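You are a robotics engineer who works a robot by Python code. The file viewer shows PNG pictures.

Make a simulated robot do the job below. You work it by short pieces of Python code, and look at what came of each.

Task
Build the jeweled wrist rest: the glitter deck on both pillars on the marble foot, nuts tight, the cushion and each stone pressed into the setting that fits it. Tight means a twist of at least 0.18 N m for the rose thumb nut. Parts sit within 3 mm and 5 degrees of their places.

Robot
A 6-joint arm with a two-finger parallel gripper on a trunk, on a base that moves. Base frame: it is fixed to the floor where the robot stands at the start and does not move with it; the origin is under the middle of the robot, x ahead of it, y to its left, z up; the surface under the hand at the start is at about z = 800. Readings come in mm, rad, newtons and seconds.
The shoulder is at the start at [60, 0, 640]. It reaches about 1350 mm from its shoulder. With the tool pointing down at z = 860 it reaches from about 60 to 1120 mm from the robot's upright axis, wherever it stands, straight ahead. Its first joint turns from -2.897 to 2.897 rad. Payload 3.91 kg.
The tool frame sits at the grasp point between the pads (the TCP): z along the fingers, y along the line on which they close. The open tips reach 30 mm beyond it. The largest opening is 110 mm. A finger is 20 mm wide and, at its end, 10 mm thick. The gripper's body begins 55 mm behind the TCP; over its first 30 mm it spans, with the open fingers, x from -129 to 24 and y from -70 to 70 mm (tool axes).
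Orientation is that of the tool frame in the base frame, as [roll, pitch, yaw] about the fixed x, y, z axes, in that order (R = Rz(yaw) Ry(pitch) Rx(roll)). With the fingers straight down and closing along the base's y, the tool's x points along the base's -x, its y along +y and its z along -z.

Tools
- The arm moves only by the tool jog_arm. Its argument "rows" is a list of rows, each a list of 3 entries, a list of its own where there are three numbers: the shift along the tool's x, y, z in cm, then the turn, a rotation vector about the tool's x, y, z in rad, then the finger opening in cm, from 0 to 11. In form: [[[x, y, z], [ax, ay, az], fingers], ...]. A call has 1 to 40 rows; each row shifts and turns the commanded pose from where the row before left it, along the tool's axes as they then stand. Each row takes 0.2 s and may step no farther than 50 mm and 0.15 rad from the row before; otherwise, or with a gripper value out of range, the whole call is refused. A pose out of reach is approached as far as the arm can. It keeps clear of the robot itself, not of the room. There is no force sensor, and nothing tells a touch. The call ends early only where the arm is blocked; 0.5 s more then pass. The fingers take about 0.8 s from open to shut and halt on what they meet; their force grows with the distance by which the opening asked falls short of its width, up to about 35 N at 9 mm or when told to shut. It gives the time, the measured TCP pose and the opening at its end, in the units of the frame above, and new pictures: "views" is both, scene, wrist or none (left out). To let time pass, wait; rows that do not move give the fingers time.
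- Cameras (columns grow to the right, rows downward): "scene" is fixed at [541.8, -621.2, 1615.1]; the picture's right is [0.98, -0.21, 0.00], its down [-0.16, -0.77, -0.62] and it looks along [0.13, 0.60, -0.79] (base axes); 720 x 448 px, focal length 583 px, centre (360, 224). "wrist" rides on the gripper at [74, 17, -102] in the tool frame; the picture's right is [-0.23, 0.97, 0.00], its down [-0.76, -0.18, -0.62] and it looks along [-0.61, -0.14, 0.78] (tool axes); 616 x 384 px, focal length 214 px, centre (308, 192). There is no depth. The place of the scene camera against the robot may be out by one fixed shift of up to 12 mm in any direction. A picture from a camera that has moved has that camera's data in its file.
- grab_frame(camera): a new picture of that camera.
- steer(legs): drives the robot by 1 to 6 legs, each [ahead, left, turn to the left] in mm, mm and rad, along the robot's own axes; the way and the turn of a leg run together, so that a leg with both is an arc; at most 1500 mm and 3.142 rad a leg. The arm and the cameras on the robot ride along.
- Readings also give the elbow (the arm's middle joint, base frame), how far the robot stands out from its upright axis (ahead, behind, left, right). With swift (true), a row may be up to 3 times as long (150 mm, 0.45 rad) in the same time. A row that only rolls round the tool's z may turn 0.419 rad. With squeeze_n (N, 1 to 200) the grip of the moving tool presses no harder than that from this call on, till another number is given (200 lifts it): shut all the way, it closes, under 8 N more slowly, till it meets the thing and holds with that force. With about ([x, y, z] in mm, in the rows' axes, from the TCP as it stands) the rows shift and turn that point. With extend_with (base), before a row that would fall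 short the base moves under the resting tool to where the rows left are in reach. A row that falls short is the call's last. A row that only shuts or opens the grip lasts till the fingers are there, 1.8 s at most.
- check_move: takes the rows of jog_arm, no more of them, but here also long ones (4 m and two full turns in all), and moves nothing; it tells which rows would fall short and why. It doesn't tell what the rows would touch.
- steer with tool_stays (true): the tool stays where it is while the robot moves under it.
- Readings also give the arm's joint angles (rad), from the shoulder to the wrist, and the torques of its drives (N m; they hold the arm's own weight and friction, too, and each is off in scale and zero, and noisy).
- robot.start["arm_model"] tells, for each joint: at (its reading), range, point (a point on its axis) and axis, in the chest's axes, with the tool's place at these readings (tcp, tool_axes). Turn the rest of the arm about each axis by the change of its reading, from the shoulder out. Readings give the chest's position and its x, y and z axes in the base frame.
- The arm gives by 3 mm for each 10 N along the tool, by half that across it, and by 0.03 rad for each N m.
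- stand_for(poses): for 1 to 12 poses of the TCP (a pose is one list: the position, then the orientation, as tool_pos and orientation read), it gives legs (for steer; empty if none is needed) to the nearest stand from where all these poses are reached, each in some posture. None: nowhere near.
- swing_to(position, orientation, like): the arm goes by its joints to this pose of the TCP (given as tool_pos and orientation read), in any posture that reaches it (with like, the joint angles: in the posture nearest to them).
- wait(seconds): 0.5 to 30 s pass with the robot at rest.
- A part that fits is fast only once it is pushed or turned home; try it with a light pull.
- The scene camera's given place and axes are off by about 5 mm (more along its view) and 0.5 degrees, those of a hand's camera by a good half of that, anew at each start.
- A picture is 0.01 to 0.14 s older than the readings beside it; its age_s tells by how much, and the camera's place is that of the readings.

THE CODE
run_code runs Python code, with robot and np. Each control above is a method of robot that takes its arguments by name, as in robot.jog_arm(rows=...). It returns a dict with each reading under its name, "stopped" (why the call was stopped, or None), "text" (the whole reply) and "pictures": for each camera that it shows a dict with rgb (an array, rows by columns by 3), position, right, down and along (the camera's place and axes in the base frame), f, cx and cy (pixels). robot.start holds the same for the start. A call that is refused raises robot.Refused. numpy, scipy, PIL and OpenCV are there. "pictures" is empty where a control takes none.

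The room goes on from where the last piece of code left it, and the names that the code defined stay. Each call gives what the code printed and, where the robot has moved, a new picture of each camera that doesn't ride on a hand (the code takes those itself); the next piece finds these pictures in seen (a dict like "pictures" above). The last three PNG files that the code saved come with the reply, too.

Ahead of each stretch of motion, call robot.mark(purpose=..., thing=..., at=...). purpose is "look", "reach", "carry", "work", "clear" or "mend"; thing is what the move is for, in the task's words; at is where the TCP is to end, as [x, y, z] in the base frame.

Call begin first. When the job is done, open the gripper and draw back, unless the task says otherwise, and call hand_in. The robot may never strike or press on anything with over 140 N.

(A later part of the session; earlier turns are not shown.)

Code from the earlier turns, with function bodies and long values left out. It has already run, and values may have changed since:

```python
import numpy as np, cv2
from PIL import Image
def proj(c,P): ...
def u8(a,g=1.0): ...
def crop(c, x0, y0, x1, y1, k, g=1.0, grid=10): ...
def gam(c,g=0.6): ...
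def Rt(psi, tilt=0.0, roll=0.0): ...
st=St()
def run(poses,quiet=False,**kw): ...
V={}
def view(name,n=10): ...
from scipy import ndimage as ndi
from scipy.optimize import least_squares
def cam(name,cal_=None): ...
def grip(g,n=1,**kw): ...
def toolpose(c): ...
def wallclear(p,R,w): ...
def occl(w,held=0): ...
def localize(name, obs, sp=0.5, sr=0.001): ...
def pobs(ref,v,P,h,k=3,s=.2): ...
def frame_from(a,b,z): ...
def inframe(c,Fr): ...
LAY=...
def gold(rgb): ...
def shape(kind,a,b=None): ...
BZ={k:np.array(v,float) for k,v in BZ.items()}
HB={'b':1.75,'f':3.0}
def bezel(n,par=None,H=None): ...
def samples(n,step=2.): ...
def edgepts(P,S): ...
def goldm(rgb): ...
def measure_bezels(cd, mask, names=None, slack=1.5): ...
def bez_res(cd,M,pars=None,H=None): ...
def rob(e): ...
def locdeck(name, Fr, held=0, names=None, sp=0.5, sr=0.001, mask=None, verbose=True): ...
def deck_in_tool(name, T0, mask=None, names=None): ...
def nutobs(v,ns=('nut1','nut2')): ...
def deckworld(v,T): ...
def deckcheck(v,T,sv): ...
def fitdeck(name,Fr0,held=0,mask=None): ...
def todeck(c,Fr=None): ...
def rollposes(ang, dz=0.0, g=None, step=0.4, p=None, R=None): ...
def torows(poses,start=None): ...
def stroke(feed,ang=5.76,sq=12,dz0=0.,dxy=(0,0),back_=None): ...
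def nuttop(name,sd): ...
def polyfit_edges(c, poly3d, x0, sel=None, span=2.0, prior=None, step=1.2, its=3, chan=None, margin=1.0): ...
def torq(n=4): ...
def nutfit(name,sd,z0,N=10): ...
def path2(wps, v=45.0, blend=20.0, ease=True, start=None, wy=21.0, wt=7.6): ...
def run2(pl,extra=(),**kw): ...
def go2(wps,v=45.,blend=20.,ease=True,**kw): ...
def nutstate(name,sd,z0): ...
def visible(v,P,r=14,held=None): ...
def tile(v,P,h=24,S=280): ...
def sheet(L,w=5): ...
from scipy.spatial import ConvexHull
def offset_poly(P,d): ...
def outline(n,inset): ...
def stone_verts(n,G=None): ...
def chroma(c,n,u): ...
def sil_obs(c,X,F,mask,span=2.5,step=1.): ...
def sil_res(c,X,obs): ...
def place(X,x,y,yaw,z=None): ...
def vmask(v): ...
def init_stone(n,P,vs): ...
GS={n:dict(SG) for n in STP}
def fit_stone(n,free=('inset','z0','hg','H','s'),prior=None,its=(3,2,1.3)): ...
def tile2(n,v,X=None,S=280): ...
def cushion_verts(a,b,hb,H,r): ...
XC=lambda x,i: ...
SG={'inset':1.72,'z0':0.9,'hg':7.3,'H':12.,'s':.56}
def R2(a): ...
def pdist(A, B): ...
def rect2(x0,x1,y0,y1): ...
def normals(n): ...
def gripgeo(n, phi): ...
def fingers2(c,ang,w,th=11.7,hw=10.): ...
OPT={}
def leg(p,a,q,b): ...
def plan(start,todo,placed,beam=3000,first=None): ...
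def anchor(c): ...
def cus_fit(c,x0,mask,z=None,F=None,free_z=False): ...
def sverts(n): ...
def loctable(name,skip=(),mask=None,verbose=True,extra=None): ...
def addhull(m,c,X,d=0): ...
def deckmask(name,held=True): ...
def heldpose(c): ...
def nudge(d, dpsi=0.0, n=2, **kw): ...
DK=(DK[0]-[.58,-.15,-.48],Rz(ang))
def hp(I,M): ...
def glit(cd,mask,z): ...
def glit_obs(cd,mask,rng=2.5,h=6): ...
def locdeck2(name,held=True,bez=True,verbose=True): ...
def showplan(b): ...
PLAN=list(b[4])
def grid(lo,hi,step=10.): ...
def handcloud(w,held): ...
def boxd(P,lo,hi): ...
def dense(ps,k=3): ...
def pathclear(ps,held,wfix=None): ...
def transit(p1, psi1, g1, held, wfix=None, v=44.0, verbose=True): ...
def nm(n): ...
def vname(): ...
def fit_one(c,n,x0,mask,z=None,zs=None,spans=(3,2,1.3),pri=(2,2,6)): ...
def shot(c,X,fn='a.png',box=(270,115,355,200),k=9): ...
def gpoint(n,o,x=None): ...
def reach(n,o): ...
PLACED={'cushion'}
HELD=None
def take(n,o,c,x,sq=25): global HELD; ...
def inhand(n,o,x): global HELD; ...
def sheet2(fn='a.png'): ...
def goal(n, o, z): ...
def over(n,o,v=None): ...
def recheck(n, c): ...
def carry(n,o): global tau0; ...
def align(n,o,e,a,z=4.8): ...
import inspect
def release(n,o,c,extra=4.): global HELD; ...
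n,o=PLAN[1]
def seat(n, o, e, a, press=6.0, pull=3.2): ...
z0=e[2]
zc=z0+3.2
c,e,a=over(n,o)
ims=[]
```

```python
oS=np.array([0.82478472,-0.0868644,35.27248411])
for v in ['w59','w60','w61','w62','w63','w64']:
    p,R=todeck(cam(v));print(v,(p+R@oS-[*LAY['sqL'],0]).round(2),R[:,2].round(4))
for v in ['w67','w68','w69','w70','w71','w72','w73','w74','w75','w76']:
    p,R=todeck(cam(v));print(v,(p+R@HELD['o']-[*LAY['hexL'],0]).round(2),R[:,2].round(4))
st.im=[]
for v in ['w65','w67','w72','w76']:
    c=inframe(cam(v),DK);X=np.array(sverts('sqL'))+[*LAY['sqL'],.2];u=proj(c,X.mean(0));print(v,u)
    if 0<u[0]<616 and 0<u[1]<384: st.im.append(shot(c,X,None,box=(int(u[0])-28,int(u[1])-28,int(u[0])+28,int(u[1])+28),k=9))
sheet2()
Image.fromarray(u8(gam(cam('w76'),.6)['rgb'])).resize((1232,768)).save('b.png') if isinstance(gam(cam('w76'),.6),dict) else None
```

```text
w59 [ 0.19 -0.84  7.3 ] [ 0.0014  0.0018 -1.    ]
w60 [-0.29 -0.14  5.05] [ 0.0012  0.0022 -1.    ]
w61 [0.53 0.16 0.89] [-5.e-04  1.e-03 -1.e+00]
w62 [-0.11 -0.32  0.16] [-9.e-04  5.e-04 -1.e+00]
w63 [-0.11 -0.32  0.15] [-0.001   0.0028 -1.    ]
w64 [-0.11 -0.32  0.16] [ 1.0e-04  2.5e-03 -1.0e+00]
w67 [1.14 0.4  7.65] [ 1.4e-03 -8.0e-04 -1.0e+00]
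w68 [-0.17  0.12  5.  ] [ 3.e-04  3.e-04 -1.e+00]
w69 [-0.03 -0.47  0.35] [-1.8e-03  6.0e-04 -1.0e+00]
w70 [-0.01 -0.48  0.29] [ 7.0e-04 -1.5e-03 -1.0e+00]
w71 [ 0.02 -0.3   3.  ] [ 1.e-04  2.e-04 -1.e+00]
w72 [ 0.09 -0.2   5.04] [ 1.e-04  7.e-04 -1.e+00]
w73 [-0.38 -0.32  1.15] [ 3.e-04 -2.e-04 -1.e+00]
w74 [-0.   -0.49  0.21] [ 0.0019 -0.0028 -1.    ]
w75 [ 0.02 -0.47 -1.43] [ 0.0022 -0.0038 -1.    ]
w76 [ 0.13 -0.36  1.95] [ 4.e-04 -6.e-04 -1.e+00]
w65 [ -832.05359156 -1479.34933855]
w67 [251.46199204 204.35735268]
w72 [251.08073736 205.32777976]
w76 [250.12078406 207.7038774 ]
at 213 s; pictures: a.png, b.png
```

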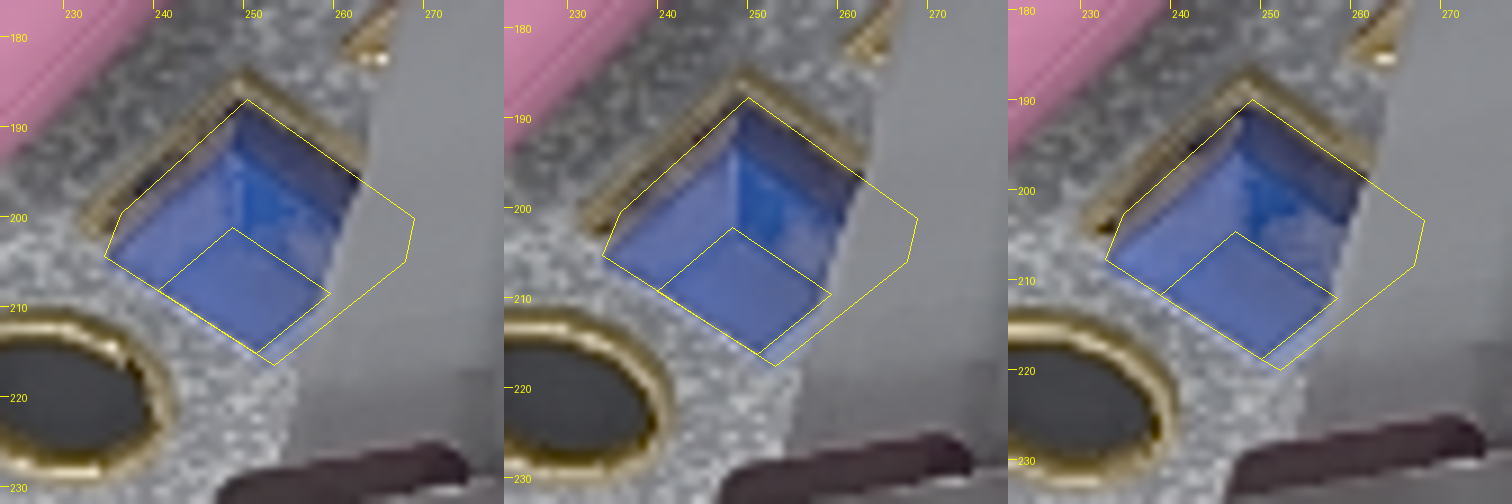

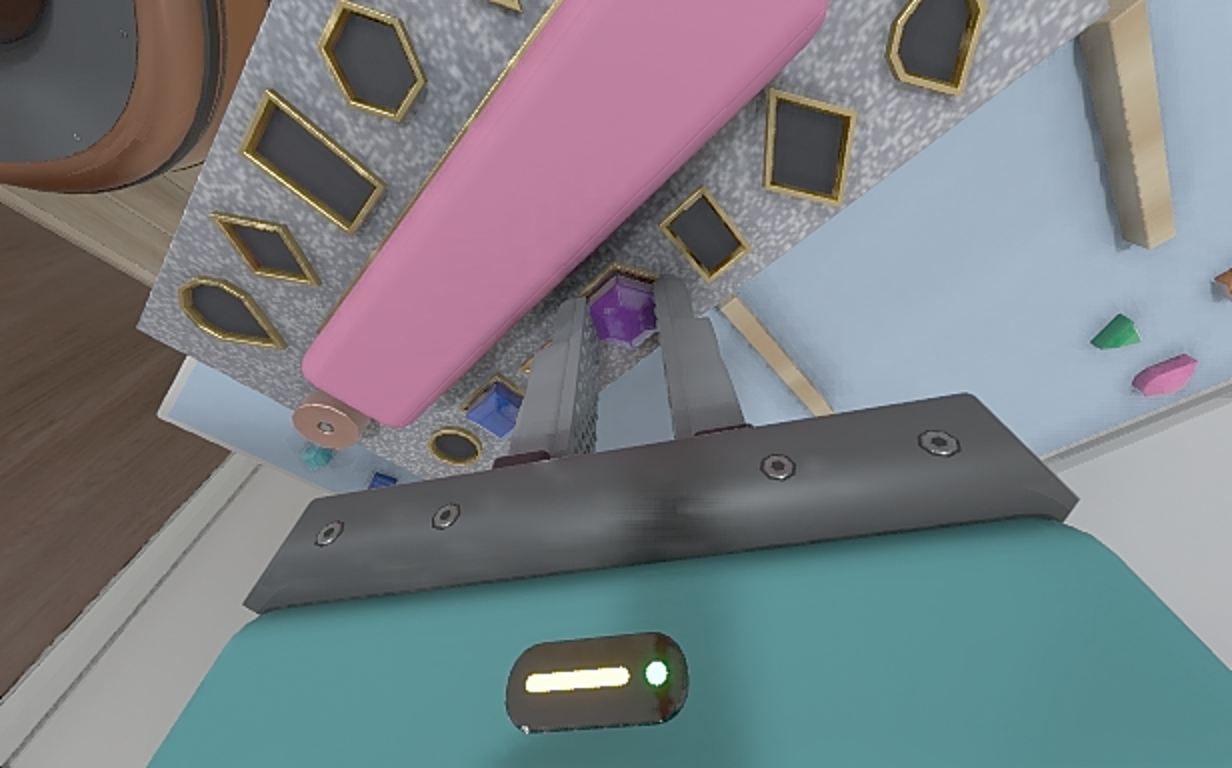

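```python
HELD['o'][2]-=1.63
robot.mark(purpose='work',thing=nm(n),at=[float(b) for b in st.cp+[0,0,-3.4]])
nudge([0,0,3.4],n=2);c,e,a=over(n,o);tau0=st.tau.copy()
nudge([-e[0],-e[1]-.45,-e[2]-.6],n=4);c,e,a=over(n,o)
```

```text
t=213.4 p [743.6 -25.9 904.1] psi -61.40 z-axis [-1.e-03  6.e-04 -1.e+00] w 21.5 cmd-p [-1.58 -0.2   1.3 ] dR [-0.03 -0.06  0.19] q [0.04 0.16 0.   1.69 0.   1.29 1.03] tau [ -1.6 -37.7  -1.2 -20.4  -0.5   0.1   0. ] stop None
w77 bez 223 0.24 glit 99 0.06 dv [0.1  0.06 0.28] [ 1.2  0.1 -0.5] tool in deck [ -0.18 -49.14  41.35]
   stone-setting [ 0.29 -0.79  7.59] yaw -0.22 lean [-0.0035  0.0007] dtau [ 0.3 -0.3  0.5 -0.3  0.2 -0.1 -0.2]
t=214.5 p [741.6 -25.1 897.8] psi -61.40 z-axis [-1.e-03  6.e-04 -1.e+00] w 21.5 cmd-p [-0.02 -1.07 -0.59] dR [-0.03 -0.06  0.19] q [0.04 0.16 0.   1.7  0.   1.28 1.03] tau [ -0.8 -36.   -0.6 -18.3  -0.6   0.2   0.1] stop None
w78 bez 217 0.3 glit 88 0.07 dv [ 0.59 -0.75  0.49] [ 0.9 -0.  -0.9] tool in deck [ -0.55 -48.2   34.86]
   stone-setting [-0.07  0.13  1.1 ] yaw -0.22 lean [-0.0039  0.0016] dtau [ 0.8  1.7  0.6  2.1 -0.1  0.1  0. ]
at 215 s; pictures: scene
```

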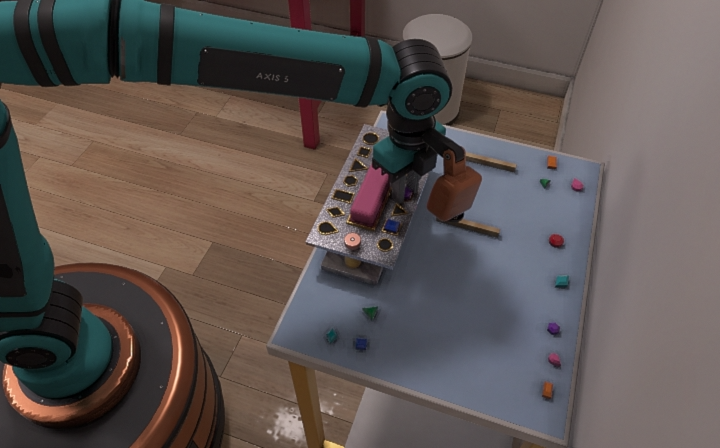

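```python
nudge([0,-.3,-4.0],n=3);c,e,a=over(n,o)
nudge([0,0,5.6],n=5);c,e,a=over(n,o)
```

```text
t=215.3 p [742.6 -26.1 897.1] psi -61.40 z-axis [-0.002   0.0024 -1.    ] w 21.5 cmd-p [-0.76 -0.22 -3.89] dR [-0.13 -0.11  0.19] q [0.04 0.16 0.   1.7  0.   1.28 1.03] tau [ -0.5 -29.4  -0.8 -15.4  -0.6  -0.5   0.2] stop None
w79 bez 214 0.26 glit 95 0.07 dv [ 0.3  -0.33  0.73] [-0.4 -0.8 -0.3] tool in deck [ -0.54 -48.84  33.92]
   stone-setting [-0.07 -0.47  0.16] yaw -0.23 lean [-0.0035  0.0004] dtau [ 1.1  8.3  0.3  5.  -0.1 -0.6  0.2]
t=216.3 p [743.3 -26.3 897.5] psi -61.40 z-axis [-0.002   0.0024 -1.    ] w 21.5 cmd-p [-1.46 -0.02  1.31] dR [-0.13 -0.11  0.19] q [0.04 0.16 0.   1.7  0.   1.28 1.03] tau [ -0.9 -37.9  -0.3 -20.3  -0.5  -0.    0.1] stop None
w80 bez 213 0.25 glit 93 0.06 dv [ 0.04 -0.5   0.6 ] [-0.1 -0.5 -0.1] tool in deck [ -0.9  -49.24  33.98]
   stone-setting [-0.42 -0.86  0.22] yaw -0.21 lean [-0.0038  0.    ] dtau [ 0.7 -0.2  0.9  0.2 -0.  -0.1  0.1]
at 216 s; pictures: scene
```

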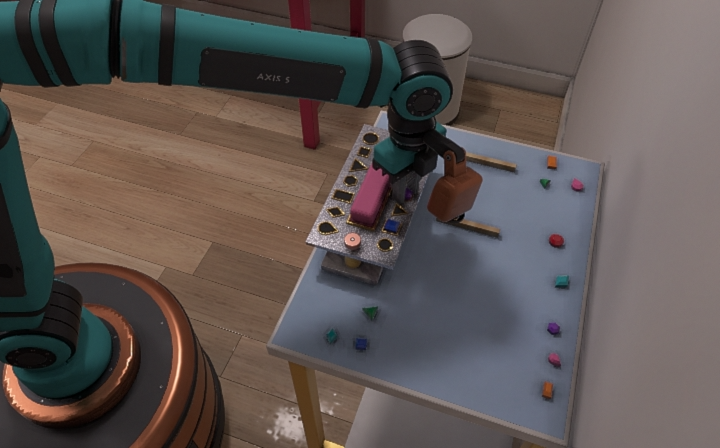

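```python
def stoneshift(va,vb,box=(299,143,327,173)):
    A=V[va]['rgb'].astype(np.float32);B=V[vb]['rgb'].astype(np.float32)
    f=lambda I:np.ascontiguousarray((I[...,2]+I[...,0]-2*I[...,1])[box[1]:box[3],box[0]:box[2]]) if n.startswith('hex') else np.ascontiguousarray(I.mean(2)[box[1]:box[3],box[0]:box[2]])
    W=np.eye(2,3,dtype=np.float32);cc_,W=cv2.findTransformECC(f(A),f(B),W,cv2.MOTION_TRANSLATION,(3,100,1e-5),None,1);return W[:,2].round(2),round(cc_,3)
for va,vb in [('w68','w69'),('w69','w70'),('w70','w71'),('w73','w74'),('w74','w75'),('w75','w76'),('w77','w78'),('w78','w79'),('w79','w80')]:print(va,vb,stoneshift(va,vb))
st.im=[crop(gam(cam(v),.6),280,122,345,182,9,1.1) for v in ['w78','w79','w80']];sheet2()
print(st.r['text'])
```

```text
w68 w69 (array([-0.25,  0.3 ], dtype=float32), 0.986)
w69 w70 (array([0.01, 0.02], dtype=float32), 0.997)
w70 w71 (array([0.27, 0.06], dtype=float32), 0.992)
w73 w74 (array([-0.08, -0.06], dtype=float32), 0.996)
w74 w75 (array([-0.07,  1.32], dtype=float32), 0.991)
w75 w76 (array([0.29, 0.  ], dtype=float32), 0.991)
w77 w78 (array([-0.11,  0.33], dtype=float32), 0.961)
w78 w79 (array([-0.02, -0.1 ], dtype=float32), 0.997)
w79 w80 (array([-0.02, -0.03], dtype=float32), 0.999)
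t: 216.3
tool_pos: [743.3, -26.3, 897.5]
orientation: [-3.141, -0.003, 2.07]
grip_width: 21.5
joint angles: [0.038, 0.162, 0.0, 1.698, 0.002, 1.278, 1.033]
joint torques: [-0.89, -37.88, -0.3, -20.26, -0.49, -0.01, 0.12]
elbow: [199.9, -3.5, 1219.4]
joints allow a turn about the tool's z of: [1.92, -4.014]
robot x, y, heading: [-1.4, 2.5, 0.0]
stands out: [827.0, 305.0, 305.0, 305.0]
chest position: [63.2, 0.2, 638.8]
chest axes: [[1.0, 0.0001, -0.0037], [-0.0001, 1.0, 0.0001], [0.0037, -0.0001, 1.0]]
at 216 s; pictures: a.png
```

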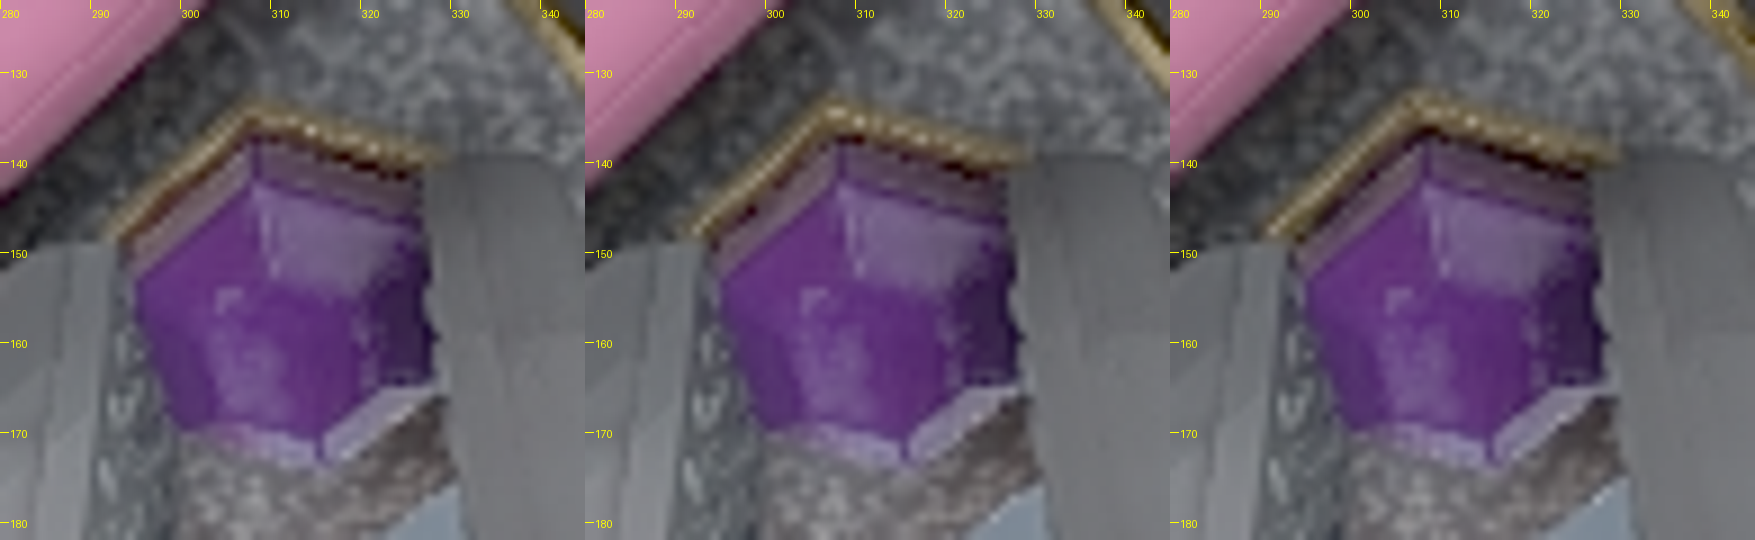

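```python
robot.mark(purpose='mend',thing=nm(n),at=[float(b) for b in st.cp+[0,0,1.2]])
grip(o['w']+4,quiet=True);nudge([.3,.3,1.3],dpsi=.2,n=1,quiet=True);grip(0,squeeze_n=200)
v=vname();view(v);c=locdeck2(v);p,R=todeck(c)
print('tool in deck',p.round(2),R[:,2].round(4))
st.im=[shot(inframe(c,DK),np.array(sverts(n))+[*LAY[n],.2],None,box=(275,120,355,190),k=8)];sheet2()
print(stoneshift('w70',v))
```

```text
t=218.5 p [743.8 -25.5 900. ] psi -60.82 z-axis [-2.8e-03 -4.0e-04 -1.0e+00] w 21.2 cmd-p [-2.06 -0.41  0.11] dR [ 0.02 -0.16 -0.18] q [0.04 0.16 0.   1.69 0.   1.28 1.03] tau [ -1.8 -36.2  -0.8 -19.7  -0.6   0.1   0.1] stop None
w81 bez 215 0.27 glit 100 0.06 dv [ 0.63  0.02 -0.29] [ 1.2  0.  -1.6] tool in deck [ -0.29 -49.38  35.84]
tool in deck [ -0.29 -49.38  35.84] [-0.0013  0.0027 -1.    ]
(array([ 0.21, -0.26], dtype=float32), 0.992)
at 219 s; pictures: scene, a.png
```

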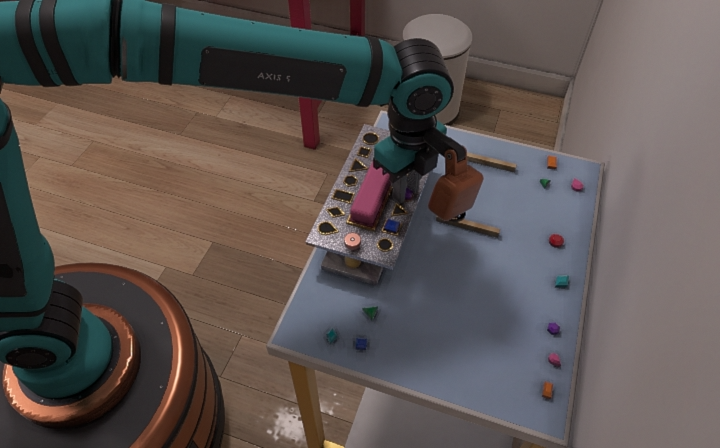

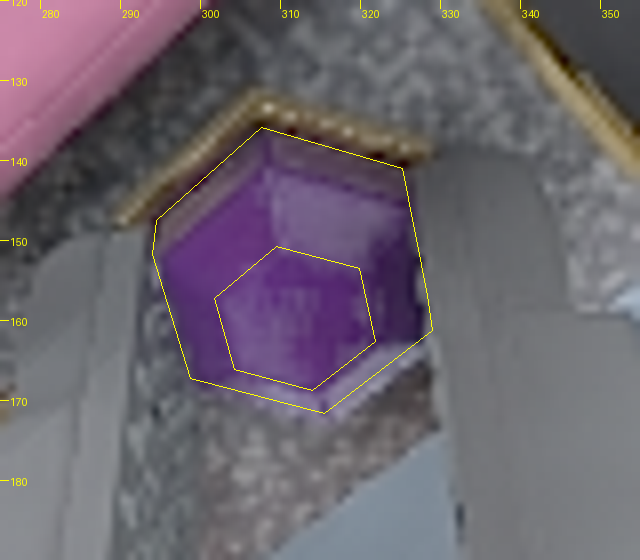

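```python
HELD['o'][2]=35.64
robot.mark(purpose='work',thing=nm(n),at=[float(b) for b in st.cp])
nudge([-.2,.6,14],n=3);c,e,a=over(n,o)
nudge([-e[0]-.1,-e[1]-.45,4.6-e[2]],n=3);c,e,a=over(n,o);tau0=st.tau.copy()
```

```text
t=219.6 p [742.3 -25.1 913.7] psi -60.82 z-axis [-1.9e-03  1.0e-04 -1.0e+00] w 21.2 cmd-p [-1.18 -0.67  0.41] dR [-0.01 -0.11 -0.18] q [0.04 0.16 0.   1.68 0.   1.31 1.03] tau [ -0.4 -38.2  -0.2 -20.5  -0.5   0.1   0.3] stop None
w82 bez 237 0.23 glit 106 0.06 dv [ 0.7  -0.25 -0.37] [ 0.5  0.8 -0.6] tool in deck [ -0.51 -48.46  50.05]
   stone-setting [-0.09 -0.03 14.41] yaw 0.28 lean [-0.0023 -0.0013] dtau [ 1.2 -0.5  1.  -0.  -0.   0.1  0.2]
t=220.7 p [743.5 -25.8 904.4] psi -60.82 z-axis [-2.8e-03 -4.0e-04 -1.0e+00] w 21.2 cmd-p [-2.03 -0.2  -0.11] dR [ 0.02 -0.16 -0.18] q [0.04 0.16 0.   1.69 0.   1.29 1.02] tau [ -0.8 -36.8  -0.4 -20.   -0.4   0.    0.1] stop None
w83 bez 224 0.23 glit 99 0.06 dv [-0.42 -0.08 -0.29] [ 1.2  0.2 -1.6] tool in deck [ -1.01 -49.26  41.19]
   stone-setting [-0.6  -0.8   5.55] yaw 0.28 lean [-0.0021 -0.0021] dtau [ 0.8  0.9  0.8  0.4  0.  -0.1  0.1]
at 221 s; pictures: scene
```

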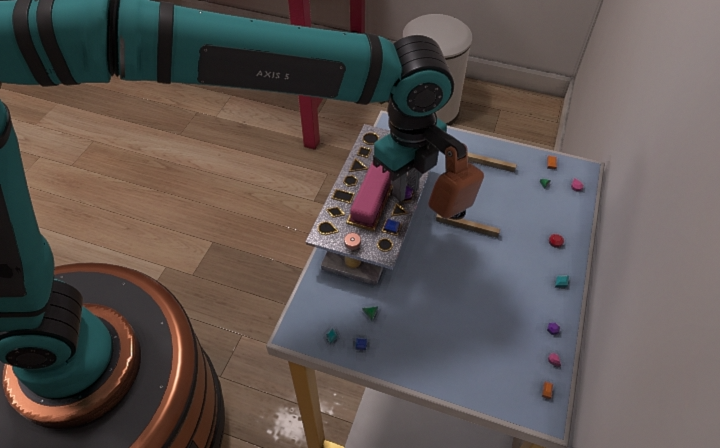

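```python
nudge([.4,.3,-e[2]-2.5],n=3);c,e,a=over(n,o);zc=-2.5
if e[2]<1.6:
    nudge([0,0,-7.5],n=3);zc=-10;c,e,a=over(n,o);print(stoneshift('w83','w%d'%st.k) if 'w%d'%st.k in V else '')
```

```text
t=221.6 p [741.7 -24.7 899.9] psi -60.82 z-axis [-1.9e-03  1.0e-04 -1.0e+00] w 21.2 cmd-p [-0.28 -0.8  -3.65] dR [-0.01 -0.11 -0.18] q [0.04 0.16 0.   1.7  0.   1.28 1.03] tau [ -1.2 -32.6  -0.9 -17.5  -0.5   0.1   0.2] stop None
w84 bez 218 0.26 glit 97 0.06 dv [ 0.62 -0.53 -0.79] [ 1.2  0.9 -1.7] tool in deck [ -0.39 -48.78  36.1 ]
   stone-setting [ 0.02 -0.37  0.46] yaw 0.27 lean [-0.0018 -0.0006] dtau [-0.4  4.2 -0.5  2.4 -0.1  0.   0. ]
t=222.4 p [741.6 -24.7 899.7] psi -60.77 z-axis [ 1.9e-03 -1.0e-04 -1.0e+00] w 21.2 cmd-p [ -0.18  -0.8  -10.95] dR [ 0.01  0.11 -0.24] q [0.04 0.16 0.   1.7  0.   1.28 1.03] tau [ -1.6 -20.3  -0.9  -8.4  -0.4  -0.    0.2] stop None
w85 bez 219 0.29 glit 96 0.06 dv [ 0.92 -1.08 -0.29] [ 0.3  0.4 -2. ] tool in deck [ -0.46 -48.72  35.9 ]
   stone-setting [ 0.04 -0.41  0.26] yaw 0.26 lean [-0.0045  0.0022] dtau [-0.8 16.5 -0.5 11.5  0.  -0.   0. ]
(array([-0.29,  0.39], dtype=float32), 0.974)
at 222 s; pictures: scene
```

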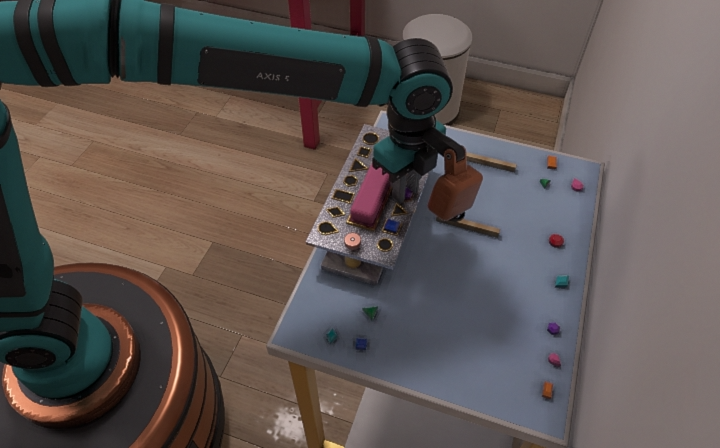

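```python
p0=st.cp.copy();run([(p0+[0,0,d],st.cR,0) for d in (4,7.5,9.5,10.5,11.2)]);zc=1.2;c,e,a=over(n,o)
if e[2]<.8:
    nudge([0,0,1.5],n=2);zc+=1.5;c,e,a=over(n,o)
```

```text
t=223.4 p [741.7 -24.7 899.4] psi -61.00 z-axis [-2.8e-03 -4.0e-04 -1.0e+00] w 21.2 cmd-p [-0.28 -0.8   0.55] dR [ 0.02 -0.16 -0.01] q [0.04 0.16 0.   1.7  0.   1.28 1.03] tau [ -3.3 -37.2  -0.6 -21.   -0.1   0.    0. ] stop None
w86 bez 217 0.3 glit 97 0.07 dv [ 0.85 -0.39 -0.04] [ 1.1  0.  -0.8] tool in deck [ -0.39 -48.83  35.58]
   stone-setting [ 0.04 -0.42 -0.06] yaw 0.23 lean [-0.0024 -0.0008] dtau [-2.5 -0.5 -0.2 -1.   0.3  0.  -0.1]
t=224.2 p [742.4 -22.6 900.9] psi -60.88 z-axis [-0.0024  0.001  -1.    ] w 21.2 cmd-p [-0.98 -2.9   0.55] dR [-0.06 -0.14 -0.13] q [0.04 0.16 0.   1.69 0.   1.29 1.03] tau [ -3.3 -36.8  -1.4 -20.7  -0.3   0.2   0.3] stop None
w87 bez 220 0.26 glit 96 0.06 dv [ 0.26 -1.24  0.29] [ 0.1  0.2 -1.3] tool in deck [  0.31 -47.76  37.95]
   stone-setting [0.71 0.66 2.31] yaw 0.25 lean [-0.0018 -0.0011] dtau [-2.5 -0.  -1.1 -0.8  0.1  0.1  0.2]
at 224 s; pictures: scene
```

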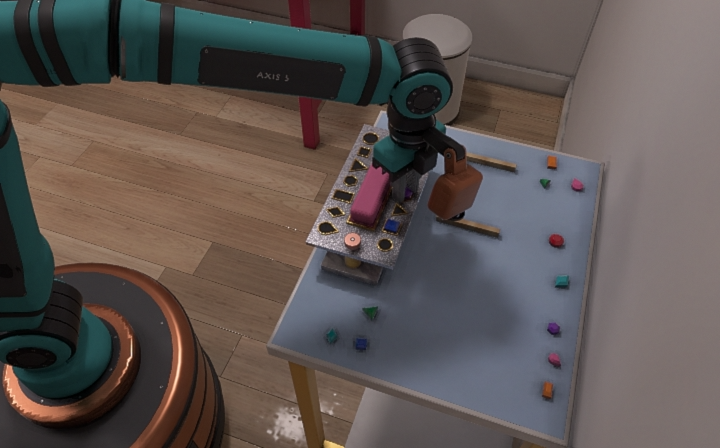

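```python
HELD['o'][2]=35.38
robot.mark(purpose='work',thing=nm(n),at=[float(b) for b in st.cp+[0,0,-2.5]])
nudge([-.3,-.5,4.5],n=2);c,e,a=over(n,o);tau0=st.tau.copy()
nudge([-e[0]*.8,(-e[1]-.42)*.8,-e[2]-2.5],n=4);c,e,a=over(n,o);zc=-2.5
if e[2]<1.6:
    nudge([0,0,-3],n=2);zc=-5.5;c,e,a=over(n,o)
```

```text
t=225.1 p [741.  -24.9 904.4] psi -60.88 z-axis [-0.0042  0.0022 -1.    ] w 21.2 cmd-p [ 0.7  -1.11  1.55] dR [-0.13 -0.24 -0.13] q [0.04 0.16 0.   1.68 0.   1.3  1.03] tau [ -1.8 -37.2  -1.5 -20.   -0.4   0.1   0.2] stop None
w88 bez 224 0.26 glit 108 0.06 dv [ 1.2  -0.35  0.45] [-0.1 -0.3 -0.7] tool in deck [ -0.47 -48.99  42.33]
   stone-setting [-0.06 -0.5   6.95] yaw 0.26 lean [-0.002  -0.0029] dtau [-1.  -0.5 -1.1 -0.  -0.   0.   0. ]
t=226.2 p [743.1 -25.5 899. ] psi -60.88 z-axis [-0.0024  0.001  -1.    ] w 21.2 cmd-p [-1.44 -0.44 -2.51] dR [-0.06 -0.14 -0.13] q [0.04 0.16 0.   1.7  0.   1.28 1.03] tau [ -1.4 -32.4  -2.  -18.7  -0.5  -0.7   0.1] stop None
w89 bez 217 0.28 glit 97 0.07 dv [0.02 0.12 0.09] [ 0.6  0.3 -0.4] tool in deck [ -0.39 -48.88  35.58]
   stone-setting [ 0.04 -0.42  0.21] yaw 0.26 lean [-0.0025 -0.0023] dtau [ 0.4  4.9 -0.5  1.3 -0.  -0.8 -0. ]
t=226.8 p [743.  -25.4 899. ] psi -60.88 z-axis [-5.e-04  2.e-03 -1.e+00] w 21.2 cmd-p [-1.34 -0.54 -5.51] dR [-0.12 -0.03 -0.13] q [0.04 0.16 0.   1.7  0.   1.28 1.03] tau [ -1.7 -28.4  -0.5 -13.9  -0.4  -0.    0.1] stop None
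w90 bez 218 0.29 glit 93 0.06 dv [ 0.76 -0.13  0.47] [ 0.1 -0.3  0.4] tool in deck [ -0.42 -48.84  35.54]
   stone-setting [ 0.03 -0.43  0.16] yaw 0.26 lean [-0.0032 -0.0007] dtau [ 0.   8.8  1.   6.  -0.  -0.1 -0. ]
at 227 s; pictures: scene
```

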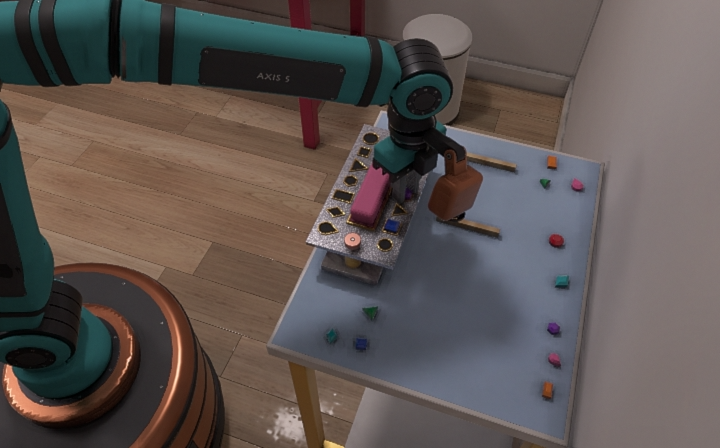

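```python
def stays(va,vb,n):
    # image shift of the stone against that expected if it stayed put in the deck
    ca,cb=inframe(cam(va),DK),inframe(cam(vb),DK);X=np.array(sverts(n))+[*LAY[n],.2];m=len(X)//3
    P=X[m:].mean(0);ua,ub=proj(ca,P),proj(cb,P);up=proj(cb,P+[0,0,1])-ub
    U=proj(ca,X[m:]);M=np.zeros((384,616),np.uint8);cv2.fillConvexPoly(M,np.round(U[ConvexHull(U).vertices]-.5).astype(np.int32),1)
    M=cv2.dilate(M,np.ones((5,5),np.uint8))
    Fa,Fb=[np.asarray(chroma(c,n,(0,0)),np.float32) for c in (ca,cb)]
    ok=M.astype(bool)&~occl(V[va]['w'])&~occl(V[vb]['w']);ys,xs=np.nonzero(ok)
    f=least_squares(lambda d:(ndi.map_coordinates(Fb,[ys+d[1],xs+d[0]],order=3)-Fa[ys,xs]),(ub-ua)/2,loss='soft_l1',f_scale=float(Fa[ok].std())*.15);d=f.x
    dz=(d-(ub-ua))@up/(up@up);hand=todeck(cam(vb))[0][2]-todeck(cam(va))[0][2]
    print('   stone shift px',d.round(2),'if it stayed',(ub-ua).round(2),'=> stone rose %.2f, hand rose %.2f'%(dz,hand));return dz,hand
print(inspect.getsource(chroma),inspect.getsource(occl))
for a_,b_ in [('w74','w75'),('w86','w87'),('w70','w71')]:stays(a_,b_,n)
vp='w90';p0=st.cp.copy();run([(p0+[0,0,d],st.cR,0) for d in (2,4.5,6.5,7.6,8.2)],squeeze_n=1.5);zc=2.7;c,e,a=over(n,o);v='w%d'%st.k;stays(vp,v,n)
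st.im=[shot(inframe(cam(v_),DK),np.array(sverts(n))+[*LAY[n],.2],None,box=(275,120,355,190),k=8) for v_ in (vp,v)];sheet2()
```

```text
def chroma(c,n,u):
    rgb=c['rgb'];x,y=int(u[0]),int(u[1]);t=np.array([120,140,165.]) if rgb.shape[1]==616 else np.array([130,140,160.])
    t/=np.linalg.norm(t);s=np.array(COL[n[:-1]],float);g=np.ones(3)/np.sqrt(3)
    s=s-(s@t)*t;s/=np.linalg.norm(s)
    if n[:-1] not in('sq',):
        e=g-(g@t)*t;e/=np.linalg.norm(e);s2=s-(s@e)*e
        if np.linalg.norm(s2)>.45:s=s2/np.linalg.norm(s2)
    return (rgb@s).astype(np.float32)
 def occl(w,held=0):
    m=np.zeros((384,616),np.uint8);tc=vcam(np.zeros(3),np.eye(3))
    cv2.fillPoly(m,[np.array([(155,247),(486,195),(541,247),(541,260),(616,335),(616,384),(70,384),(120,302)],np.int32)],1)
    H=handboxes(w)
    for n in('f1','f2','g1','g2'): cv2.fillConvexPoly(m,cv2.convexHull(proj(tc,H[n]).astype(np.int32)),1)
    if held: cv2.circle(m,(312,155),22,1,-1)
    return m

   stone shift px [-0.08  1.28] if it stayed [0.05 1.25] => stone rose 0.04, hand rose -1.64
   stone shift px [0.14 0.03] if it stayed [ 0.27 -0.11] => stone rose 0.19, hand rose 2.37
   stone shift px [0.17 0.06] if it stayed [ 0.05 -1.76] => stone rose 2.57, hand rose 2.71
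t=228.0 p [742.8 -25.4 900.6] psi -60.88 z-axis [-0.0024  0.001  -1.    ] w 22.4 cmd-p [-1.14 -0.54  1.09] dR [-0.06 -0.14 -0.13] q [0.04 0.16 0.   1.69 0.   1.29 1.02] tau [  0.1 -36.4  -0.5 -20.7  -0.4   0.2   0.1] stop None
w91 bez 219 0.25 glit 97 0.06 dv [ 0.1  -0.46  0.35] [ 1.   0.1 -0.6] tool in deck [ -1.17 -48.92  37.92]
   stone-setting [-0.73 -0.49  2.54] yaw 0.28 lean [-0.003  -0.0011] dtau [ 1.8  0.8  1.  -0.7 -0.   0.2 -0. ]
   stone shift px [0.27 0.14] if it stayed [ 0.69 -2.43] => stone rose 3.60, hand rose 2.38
at 228 s; pictures: scene, a.png
```

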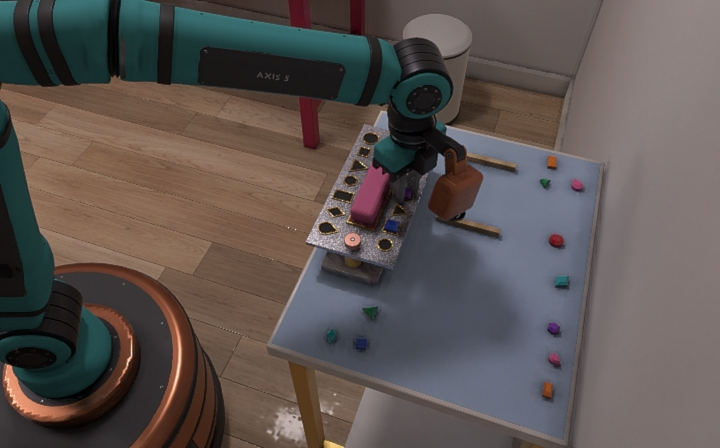

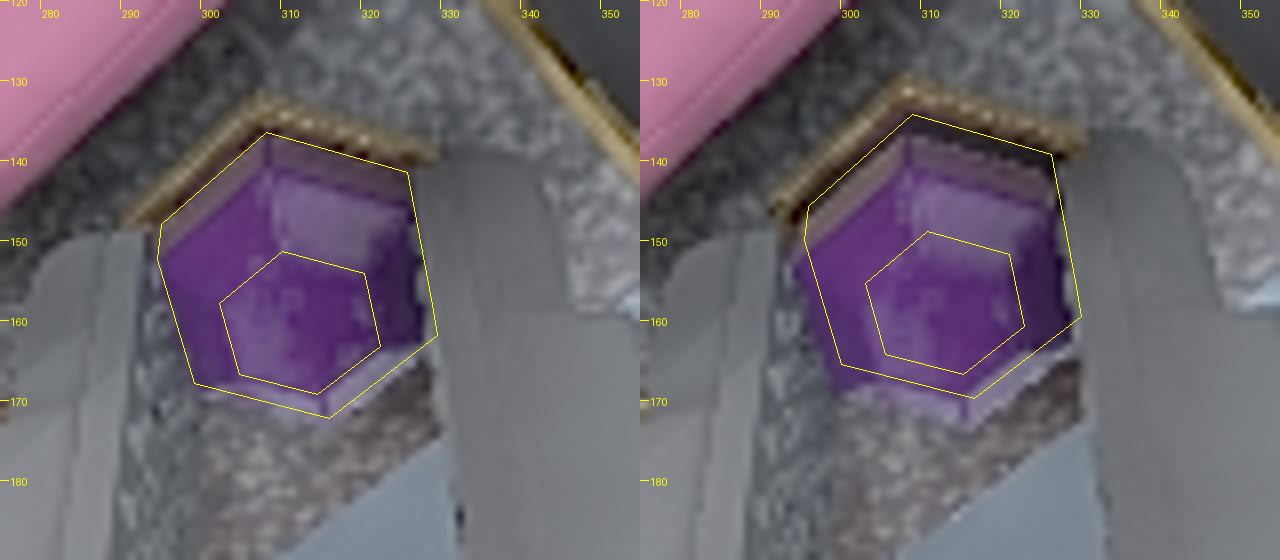

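```python
robot.mark(purpose='work',thing=nm(n),at=[float(b) for b in st.cp+[0,0,-2.5]])
nudge([.3,0,4.5],n=2,squeeze_n=35);c,e,a=over(n,o);tau0=st.tau.copy();print(stoneshift('w88','w%d'%st.k))
nudge([-e[0]*.8,(-e[1]-.42)*.8,-e[2]-2.5],n=4);c,e,a=over(n,o);zc=-2.5
if e[2]<1.6:
    nudge([0,0,-4],n=2);zc=-6.5;c,e,a=over(n,o);vp='w%d'%st.k
    p0=st.cp.copy();run([(p0+[0,0,d],st.cR,0) for d in (2.5,4.5,5.5,5.5,5.5)],squeeze_n=1.2);zc=-1;c,e,a=over(n,o);stays(vp,'w%d'%st.k,n)
```

```text
t=228.7 p [741.2 -26.  906.5] psi -60.88 z-axis [-0.0033  0.0027 -1.    ] w 21.5 cmd-p [ 0.62  0.32 -0.31] dR [-0.16 -0.19 -0.13] q [0.04 0.16 0.   1.69 0.   1.3  1.02] tau [ -0.9 -37.6  -0.  -20.5  -0.3   0.1   0.2] stop None
w92 bez 226 0.25 glit 101 0.06 dv [ 0.56 -0.44 -0.44] [-0.1 -0.3 -2.1] tool in deck [ -1.24 -48.81  42.06]
   stone-setting [-0.81 -0.34  6.68] yaw 0.27 lean [-0.0025 -0.0024] dtau [ 0.8 -0.3  1.4 -0.5  0.1  0.   0.1]
(array([-0.05,  0.16], dtype=float32), 0.997)
t=229.7 p [742.9 -25.4 898.5] psi -60.88 z-axis [-0.0024  0.001  -1.    ] w 21.5 cmd-p [-0.69  0.24 -1.49] dR [-0.06 -0.14 -0.13] q [0.04 0.16 0.   1.7  0.   1.28 1.02] tau [ -0.6 -33.4  -0.5 -18.7  -0.6  -0.3   0.1] stop None
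w93 bez 216 0.26 glit 97 0.06 dv [ 0.14 -0.51  0.7 ] [ 0.8  0.6 -1.9] tool in deck [ -0.48 -48.98  35.17]
   stone-setting [-0.05 -0.52 -0.21] yaw 0.26 lean [-0.0027 -0.002 ] dtau [ 0.3  4.1 -0.4  1.8 -0.2 -0.4 -0.2]
t=230.4 p [742.9 -25.3 898.5] psi -60.88 z-axis [-1.4e-03 -8.0e-04 -1.0e+00] w 21.5 cmd-p [-0.69  0.14 -5.49] dR [ 0.04 -0.08 -0.13] q [0.04 0.16 0.   1.7  0.   1.28 1.03] tau [ -1.8 -26.   -0.7 -13.9  -0.1   0.2   0.2] stop None
w94 bez 216 0.27 glit 96 0.07 dv [ 0.08 -0.55  0.66] [ 1.5  0.1 -1.9] tool in deck [ -0.48 -48.92  35.15]
   stone-setting [-0.05 -0.52 -0.23] yaw 0.26 lean [-0.0027 -0.0002] dtau [-0.9 11.6 -0.6  6.6  0.2  0.1 -0.1]
t=231.4 p [742.  -25.6 896.8] psi -61.00 z-axis [-0.004  -0.0022 -1.    ] w 22.2 cmd-p [0.21 0.44 1.71] dR [ 0.13 -0.23 -0.01] q [ 0.04  0.16  0.    1.7  -0.    1.28  1.03] tau [ -4.8 -38.4  -1.1 -21.5   0.1  -0.5   0.2] stop None
w95 bez 215 0.27 glit 95 0.06 dv [ 0.43 -0.14  0.42] [ 0.3  0.3 -1.1] tool in deck [ -0.23 -48.86  34.07]
   stone-setting [ 0.04 -0.43 -1.31] yaw 0.14 lean [ 0.0019 -0.0014] dtau [-3.9 -0.8 -1.  -1.   0.5 -0.6 -0. ]
   stone shift px [0.01 1.06] if it stayed [-0.05  1.  ] => stone rose 0.09, hand rose -1.09
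at 231 s; pictures: scene
```

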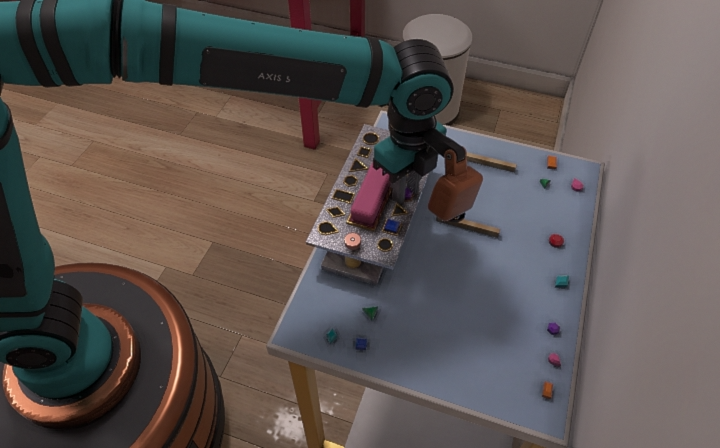

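```python
release(n,o,c);v=vname();view(v);c=locdeck2(v);stays(vp,v,n)
st.im=[shot(inframe(cam(v_),DK),np.array(sverts(n))+[*LAY[n],.2],None,box=(275,120,355,190),k=8) for v_ in (vp,v)];sheet2()
for nn,oo in PLAN[2:]:print(nn,{k:(np.round(x_,1) if not isinstance(x_,(dict,list)) else x_) for k,x_ in oo.items() if k in('phi','w','gc','psi','off','wo','blk','k','pl','fr','nb','own')})
```

```text
t=232.1 p [741.9 -23.3 898.1] psi -61.00 z-axis [-0.0062 -0.0046 -1.    ] w 26.2 cmd-p [ 1.06 -1.88 -0.27] dR [ 0.26 -0.35 -0.01] q [ 0.03  0.16  0.    1.7  -0.    1.28  1.03] tau [ -0.4 -38.1  -0.1 -20.2  -0.4  -0.    0.1] stop None
w96 bez 215 0.25 glit 96 0.07 dv [ 0.72  0.02 -0.18] [ 1.2 -0.8 -1.2] tool in deck [  1.23 -48.36  34.8 ]
   stone shift px [-0.64  2.37] if it stayed [-1.09  2.19] => stone rose 0.26, hand rose -0.35
dropS {'phi': np.float64(144.6), 'w': np.float64(14.4), 'gc': array([-0.4,  1.4]), 'psi': np.float64(-103.1), 'off': np.float64(34.0), 'wo': np.float64(92.4), 'blk': [], 'k': np.int64(0), 'pl': np.float64(-66.5), 'fr': np.float64(8.3), 'nb': {'rhL': np.float64(5.04715895282429)}, 'own': np.float64(3.3)}
dropL {'phi': np.float64(144.6), 'w': np.float64(20.0), 'gc': array([-0.6,  1.9]), 'psi': np.float64(-128.3), 'off': np.float64(29.0), 'wo': np.float64(88.0), 'blk': [], 'k': np.int64(0), 'pl': np.float64(113.5), 'fr': np.float64(8.3), 'nb': {'rhS': np.float64(4.892587933145457)}, 'own': np.float64(6.5)}
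sqS {'phi': np.int64(90), 'w': np.float64(15.1), 'gc': array([0., 0.]), 'psi': np.float64(72.2), 'off': np.float64(0.0), 'wo': np.float64(25.1), 'blk': [], 'k': np.int64(0), 'pl': np.float64(58.9), 'fr': np.float64(3.7), 'nb': {'triL': np.float64(13.711745294295042), 'roundL': np.float64(15.942284823184181)}, 'own': np.float64(1.6)}
roundS {'phi': np.float64(165.0), 'w': np.float64(18.3), 'gc': array([-0.,  0.]), 'psi': np.float64(72.7), 'off': np.float64(0.0), 'wo': np.float64(28.3), 'blk': [], 'k': np.int64(10), 'pl': np.float64(73.9), 'fr': np.float64(15.0), 'nb': {'sqL': np.float64(12.204379988817479)}, 'own': np.float64(1.4)}
rectS {'phi': np.float64(0.0), 'w': np.float64(11.6), 'gc': array([0., 0.]), 'psi': np.float64(59.7), 'off': np.float64(26.0), 'wo': np.float64(73.6), 'blk': [], 'k': np.int64(1), 'pl': np.float64(148.9), 'fr': np.float64(14.4), 'nb': {'hexL': np.float64(4.194478448757916), 'rhL': np.float64(6.4274866547999565)}, 'own': np.float64(3.1)}
triS {'phi': np.float64(90.0), 'w': np.float64(16.4), 'gc': array([-0. , -2.7]), 'psi': np.float64(94.2), 'off': np.float64(0.0), 'wo': np.float64(26.4), 'blk': [], 'k': np.int64(0), 'pl': np.float64(58.9), 'fr': np.float64(5.7), 'nb': {'sqL': np.float64(15.737495497076218), 'hexL': np.float64(14.918055748851836)}, 'own': np.float64(1.5)}
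rhL {'phi': np.float64(34.4), 'w': np.float64(17.4), 'gc': array([0., 0.]), 'psi': np.float64(58.0), 'off': np.float64(25.0), 'wo': np.float64(77.4), 'blk': [], 'k': np.int64(0), 'pl': np.float64(3.3), 'fr': np.float64(3.8), 'nb': {'dropS': np.float64(5.286307609345215), 'rectS': np.float64(6.461643459235624)}, 'own': np.float64(2.5)}
roundL {'phi': np.float64(165.0), 'w': np.float64(23.0), 'gc': array([-0.,  0.]), 'psi': np.float64(71.8), 'off': np.float64(6.0), 'wo': np.float64(45.0), 'blk': [], 'k': np.int64(10), 'pl': np.float64(73.9), 'fr': np.float64(12.7), 'nb': {'sqS': np.float64(15.550618299319794)}, 'own': np.float64(1.9)}
rectL {'phi': np.float64(0.0), 'w': np.float64(15.9), 'gc': array([0., 0.]), 'psi': np.float64(66.6), 'off': np.float64(0.0), 'wo': np.float64(25.9), 'blk': [], 'k': np.int64(0), 'pl': np.float64(-31.1), 'fr': np.float64(14.4), 'nb': {'rhS': np.float64(6.52994646416245), 'hexS': np.float64(5.087388496916269)}, 'own': np.float64(2.3)}
rhS {'phi': np.float64(34.4), 'w': np.float64(13.7), 'gc': array([0., 0.]), 'psi': np.float64(-74.0), 'off': np.float64(0.0), 'wo': np.float64(23.7), 'blk': [], 'k': np.int64(1), 'pl': np.float64(3.3), 'fr': np.float64(4.8), 'nb': {'rectL': np.float64(5.834620244259682), 'dropL': np.float64(4.863321111878804)}, 'own': np.float64(1.7)}
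triL {'phi': np.int64(150), 'w': np.float64(21.3), 'gc': array([-3.1,  1.8]), 'psi': np.float64(-5.0), 'off': np.float64(0.0), 'wo': np.float64(31.3), 'blk': [], 'k': np.int64(0), 'pl': np.float64(-61.1), 'fr': np.float64(5.6), 'nb': {'sqS': np.float64(5.894024953763669), 'hexS': np.float64(0.3840265299314467)}, 'own': np.float64(1.4)}
hexS {'phi': np.int64(90), 'w': np.float64(16.9), 'gc': array([0., 0.]), 'psi': np.float64(-125.6), 'off': np.float64(22.0), 'wo': np.float64(70.9), 'blk': [], 'k': np.int64(1), 'pl': np.float64(-61.1), 'fr': np.float64(4.9), 'nb': {'triL': np.float64(4.603029933058707), 'rectL': np.float64(4.291695917469145)}, 'own': np.float64(2.8)}
at 232 s; pictures: scene, a.png
```

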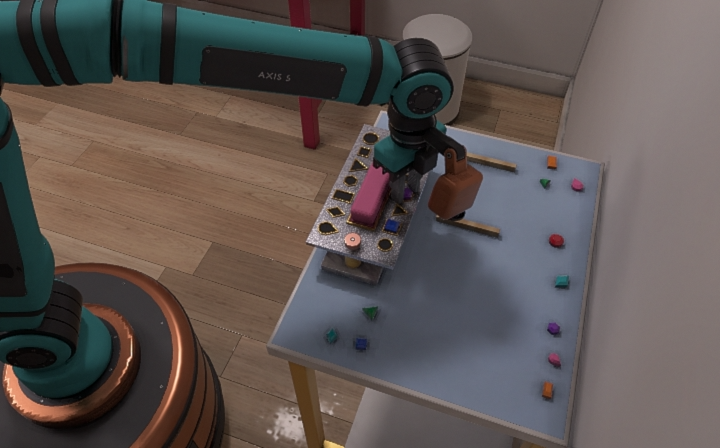

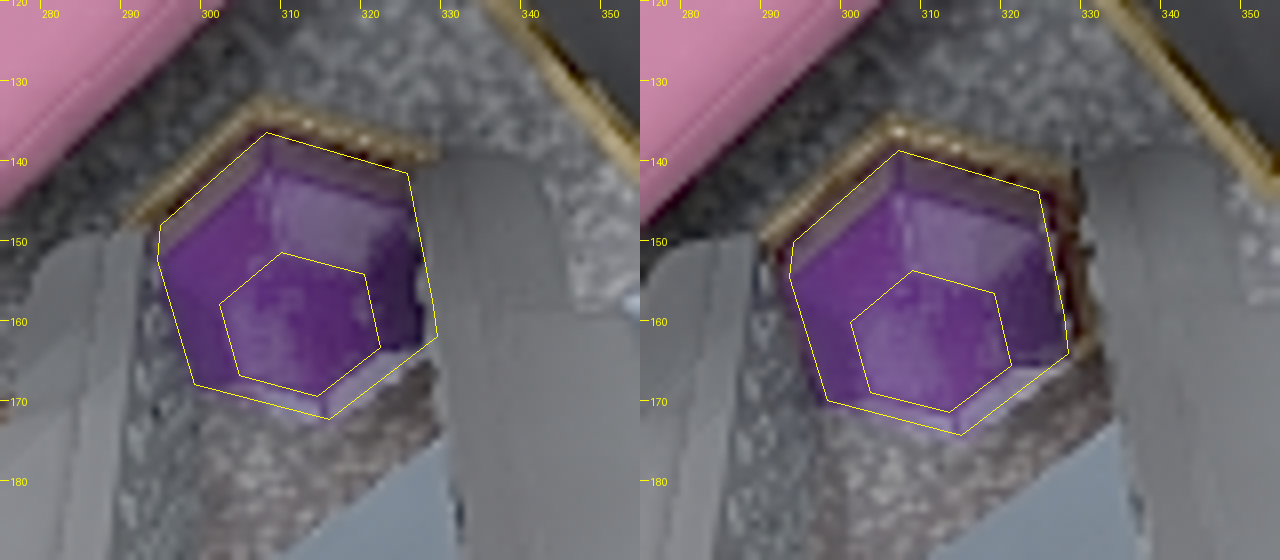

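```python
o2=dict(OPT['dropL'][0]);o2.update(psi=58.0,psi0=OPT['dropL'][0]['psi']+180,pl=OPT['dropL'][0]['pl']-180)
for off in range(20,40):
    o2['off']=float(off);o2['wo']=o2['w']+2*off+10;G=gpoint('dropL',o2);wc=wallclear(G,Rt(o2['psi']),o2['wo'])
    if min(wc.values())>=8:break
o2['G']=G;print(off,wc)
for nn,oo in PLAN[2:]:
    if oo['off']>0:print(nn,oo['off'],wallclear(gpoint(nn,oo),Rt(oo['psi']),oo['wo']))
OPT['dropL'].append(o2)
todo=[k for k in LAY if k not in PLACED];print(todo)
b=plan([(0,st.cp,st.psi)],todo,PLACED-{'cushion'},beam=600);print(b[0]);showplan(b)
```

```text
32 {'body': 15, 'box': 12, 'cam': 79, 'f1': 124, 'f2': 16, 'g1': 124, 'g2': 12, 'fl': 36, 'j5': 8}
dropS 34.0 {'body': 5, 'box': 6, 'cam': 63, 'f1': 11, 'f2': 112, 'g1': 6, 'g2': 112, 'fl': 31, 'j5': 14}
dropL 29.0 {'body': 10, 'box': 55, 'cam': 25, 'f1': 15, 'f2': 117, 'g1': 11, 'g2': 116, 'fl': 33, 'j5': 5}
rectS 26.0 {'body': 6, 'box': 5, 'cam': 67, 'f1': 104, 'f2': 16, 'g1': 104, 'g2': 12, 'fl': 26, 'j5': 13}
rhL 25.0 {'body': 8, 'box': 5, 'cam': 72, 'f1': 109, 'f2': 17, 'g1': 109, 'g2': 13, 'fl': 29, 'j5': 7}
roundL 6.0 {'body': 6, 'box': 21, 'cam': 56, 'f1': 91, 'f2': 33, 'g1': 91, 'g2': 29, 'fl': 30, 'j5': 5}
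hexS 22.0 {'body': 5, 'box': 46, 'cam': 23, 'f1': 18, 'f2': 103, 'g1': 14, 'g2': 103, 'fl': 27, 'j5': 8}
['dropL', 'rhS', 'rectL', 'hexS', 'triL', 'sqS', 'roundL', 'roundS', 'triS', 'rectS', 'rhL', 'dropS']
42.956289167654916
   roundL pick -108 off 6 place -106 close 105 w 23.0 clear 12.7
   rectL pick -113 off 0 place -31 close 0 w 15.9 clear 14.4
   sqS pick -18 off 0 place 59 close 90 w 15.1 clear 3.7
   roundS pick 73 off 0 place 74 close 105 w 18.3 clear 12.2
   dropS pick 77 off 34 place 114 close 145 w 14.4 clear 8.3
   triS pick 94 off 0 place 59 close 90 w 16.4 clear 5.7
   rhL pick 58 off 25 place 3 close 34 w 17.4 clear 3.8
   dropL pick 58 off 32 place -66 close 145 w 20.0 clear 8.3
   rhS pick -74 off 0 place 3 close 34 w 13.7 clear 4.8
   triL pick -5 off 0 place -61 close 150 w 21.3 clear 5.6
   hexS pick -126 off 22 place -61 close 150 w 16.9 clear 4.3
   rectS pick -120 off 25 place -31 close 0 w 11.6 clear 4.2
at 232 s; pictures: none, as the robot has not moved
```

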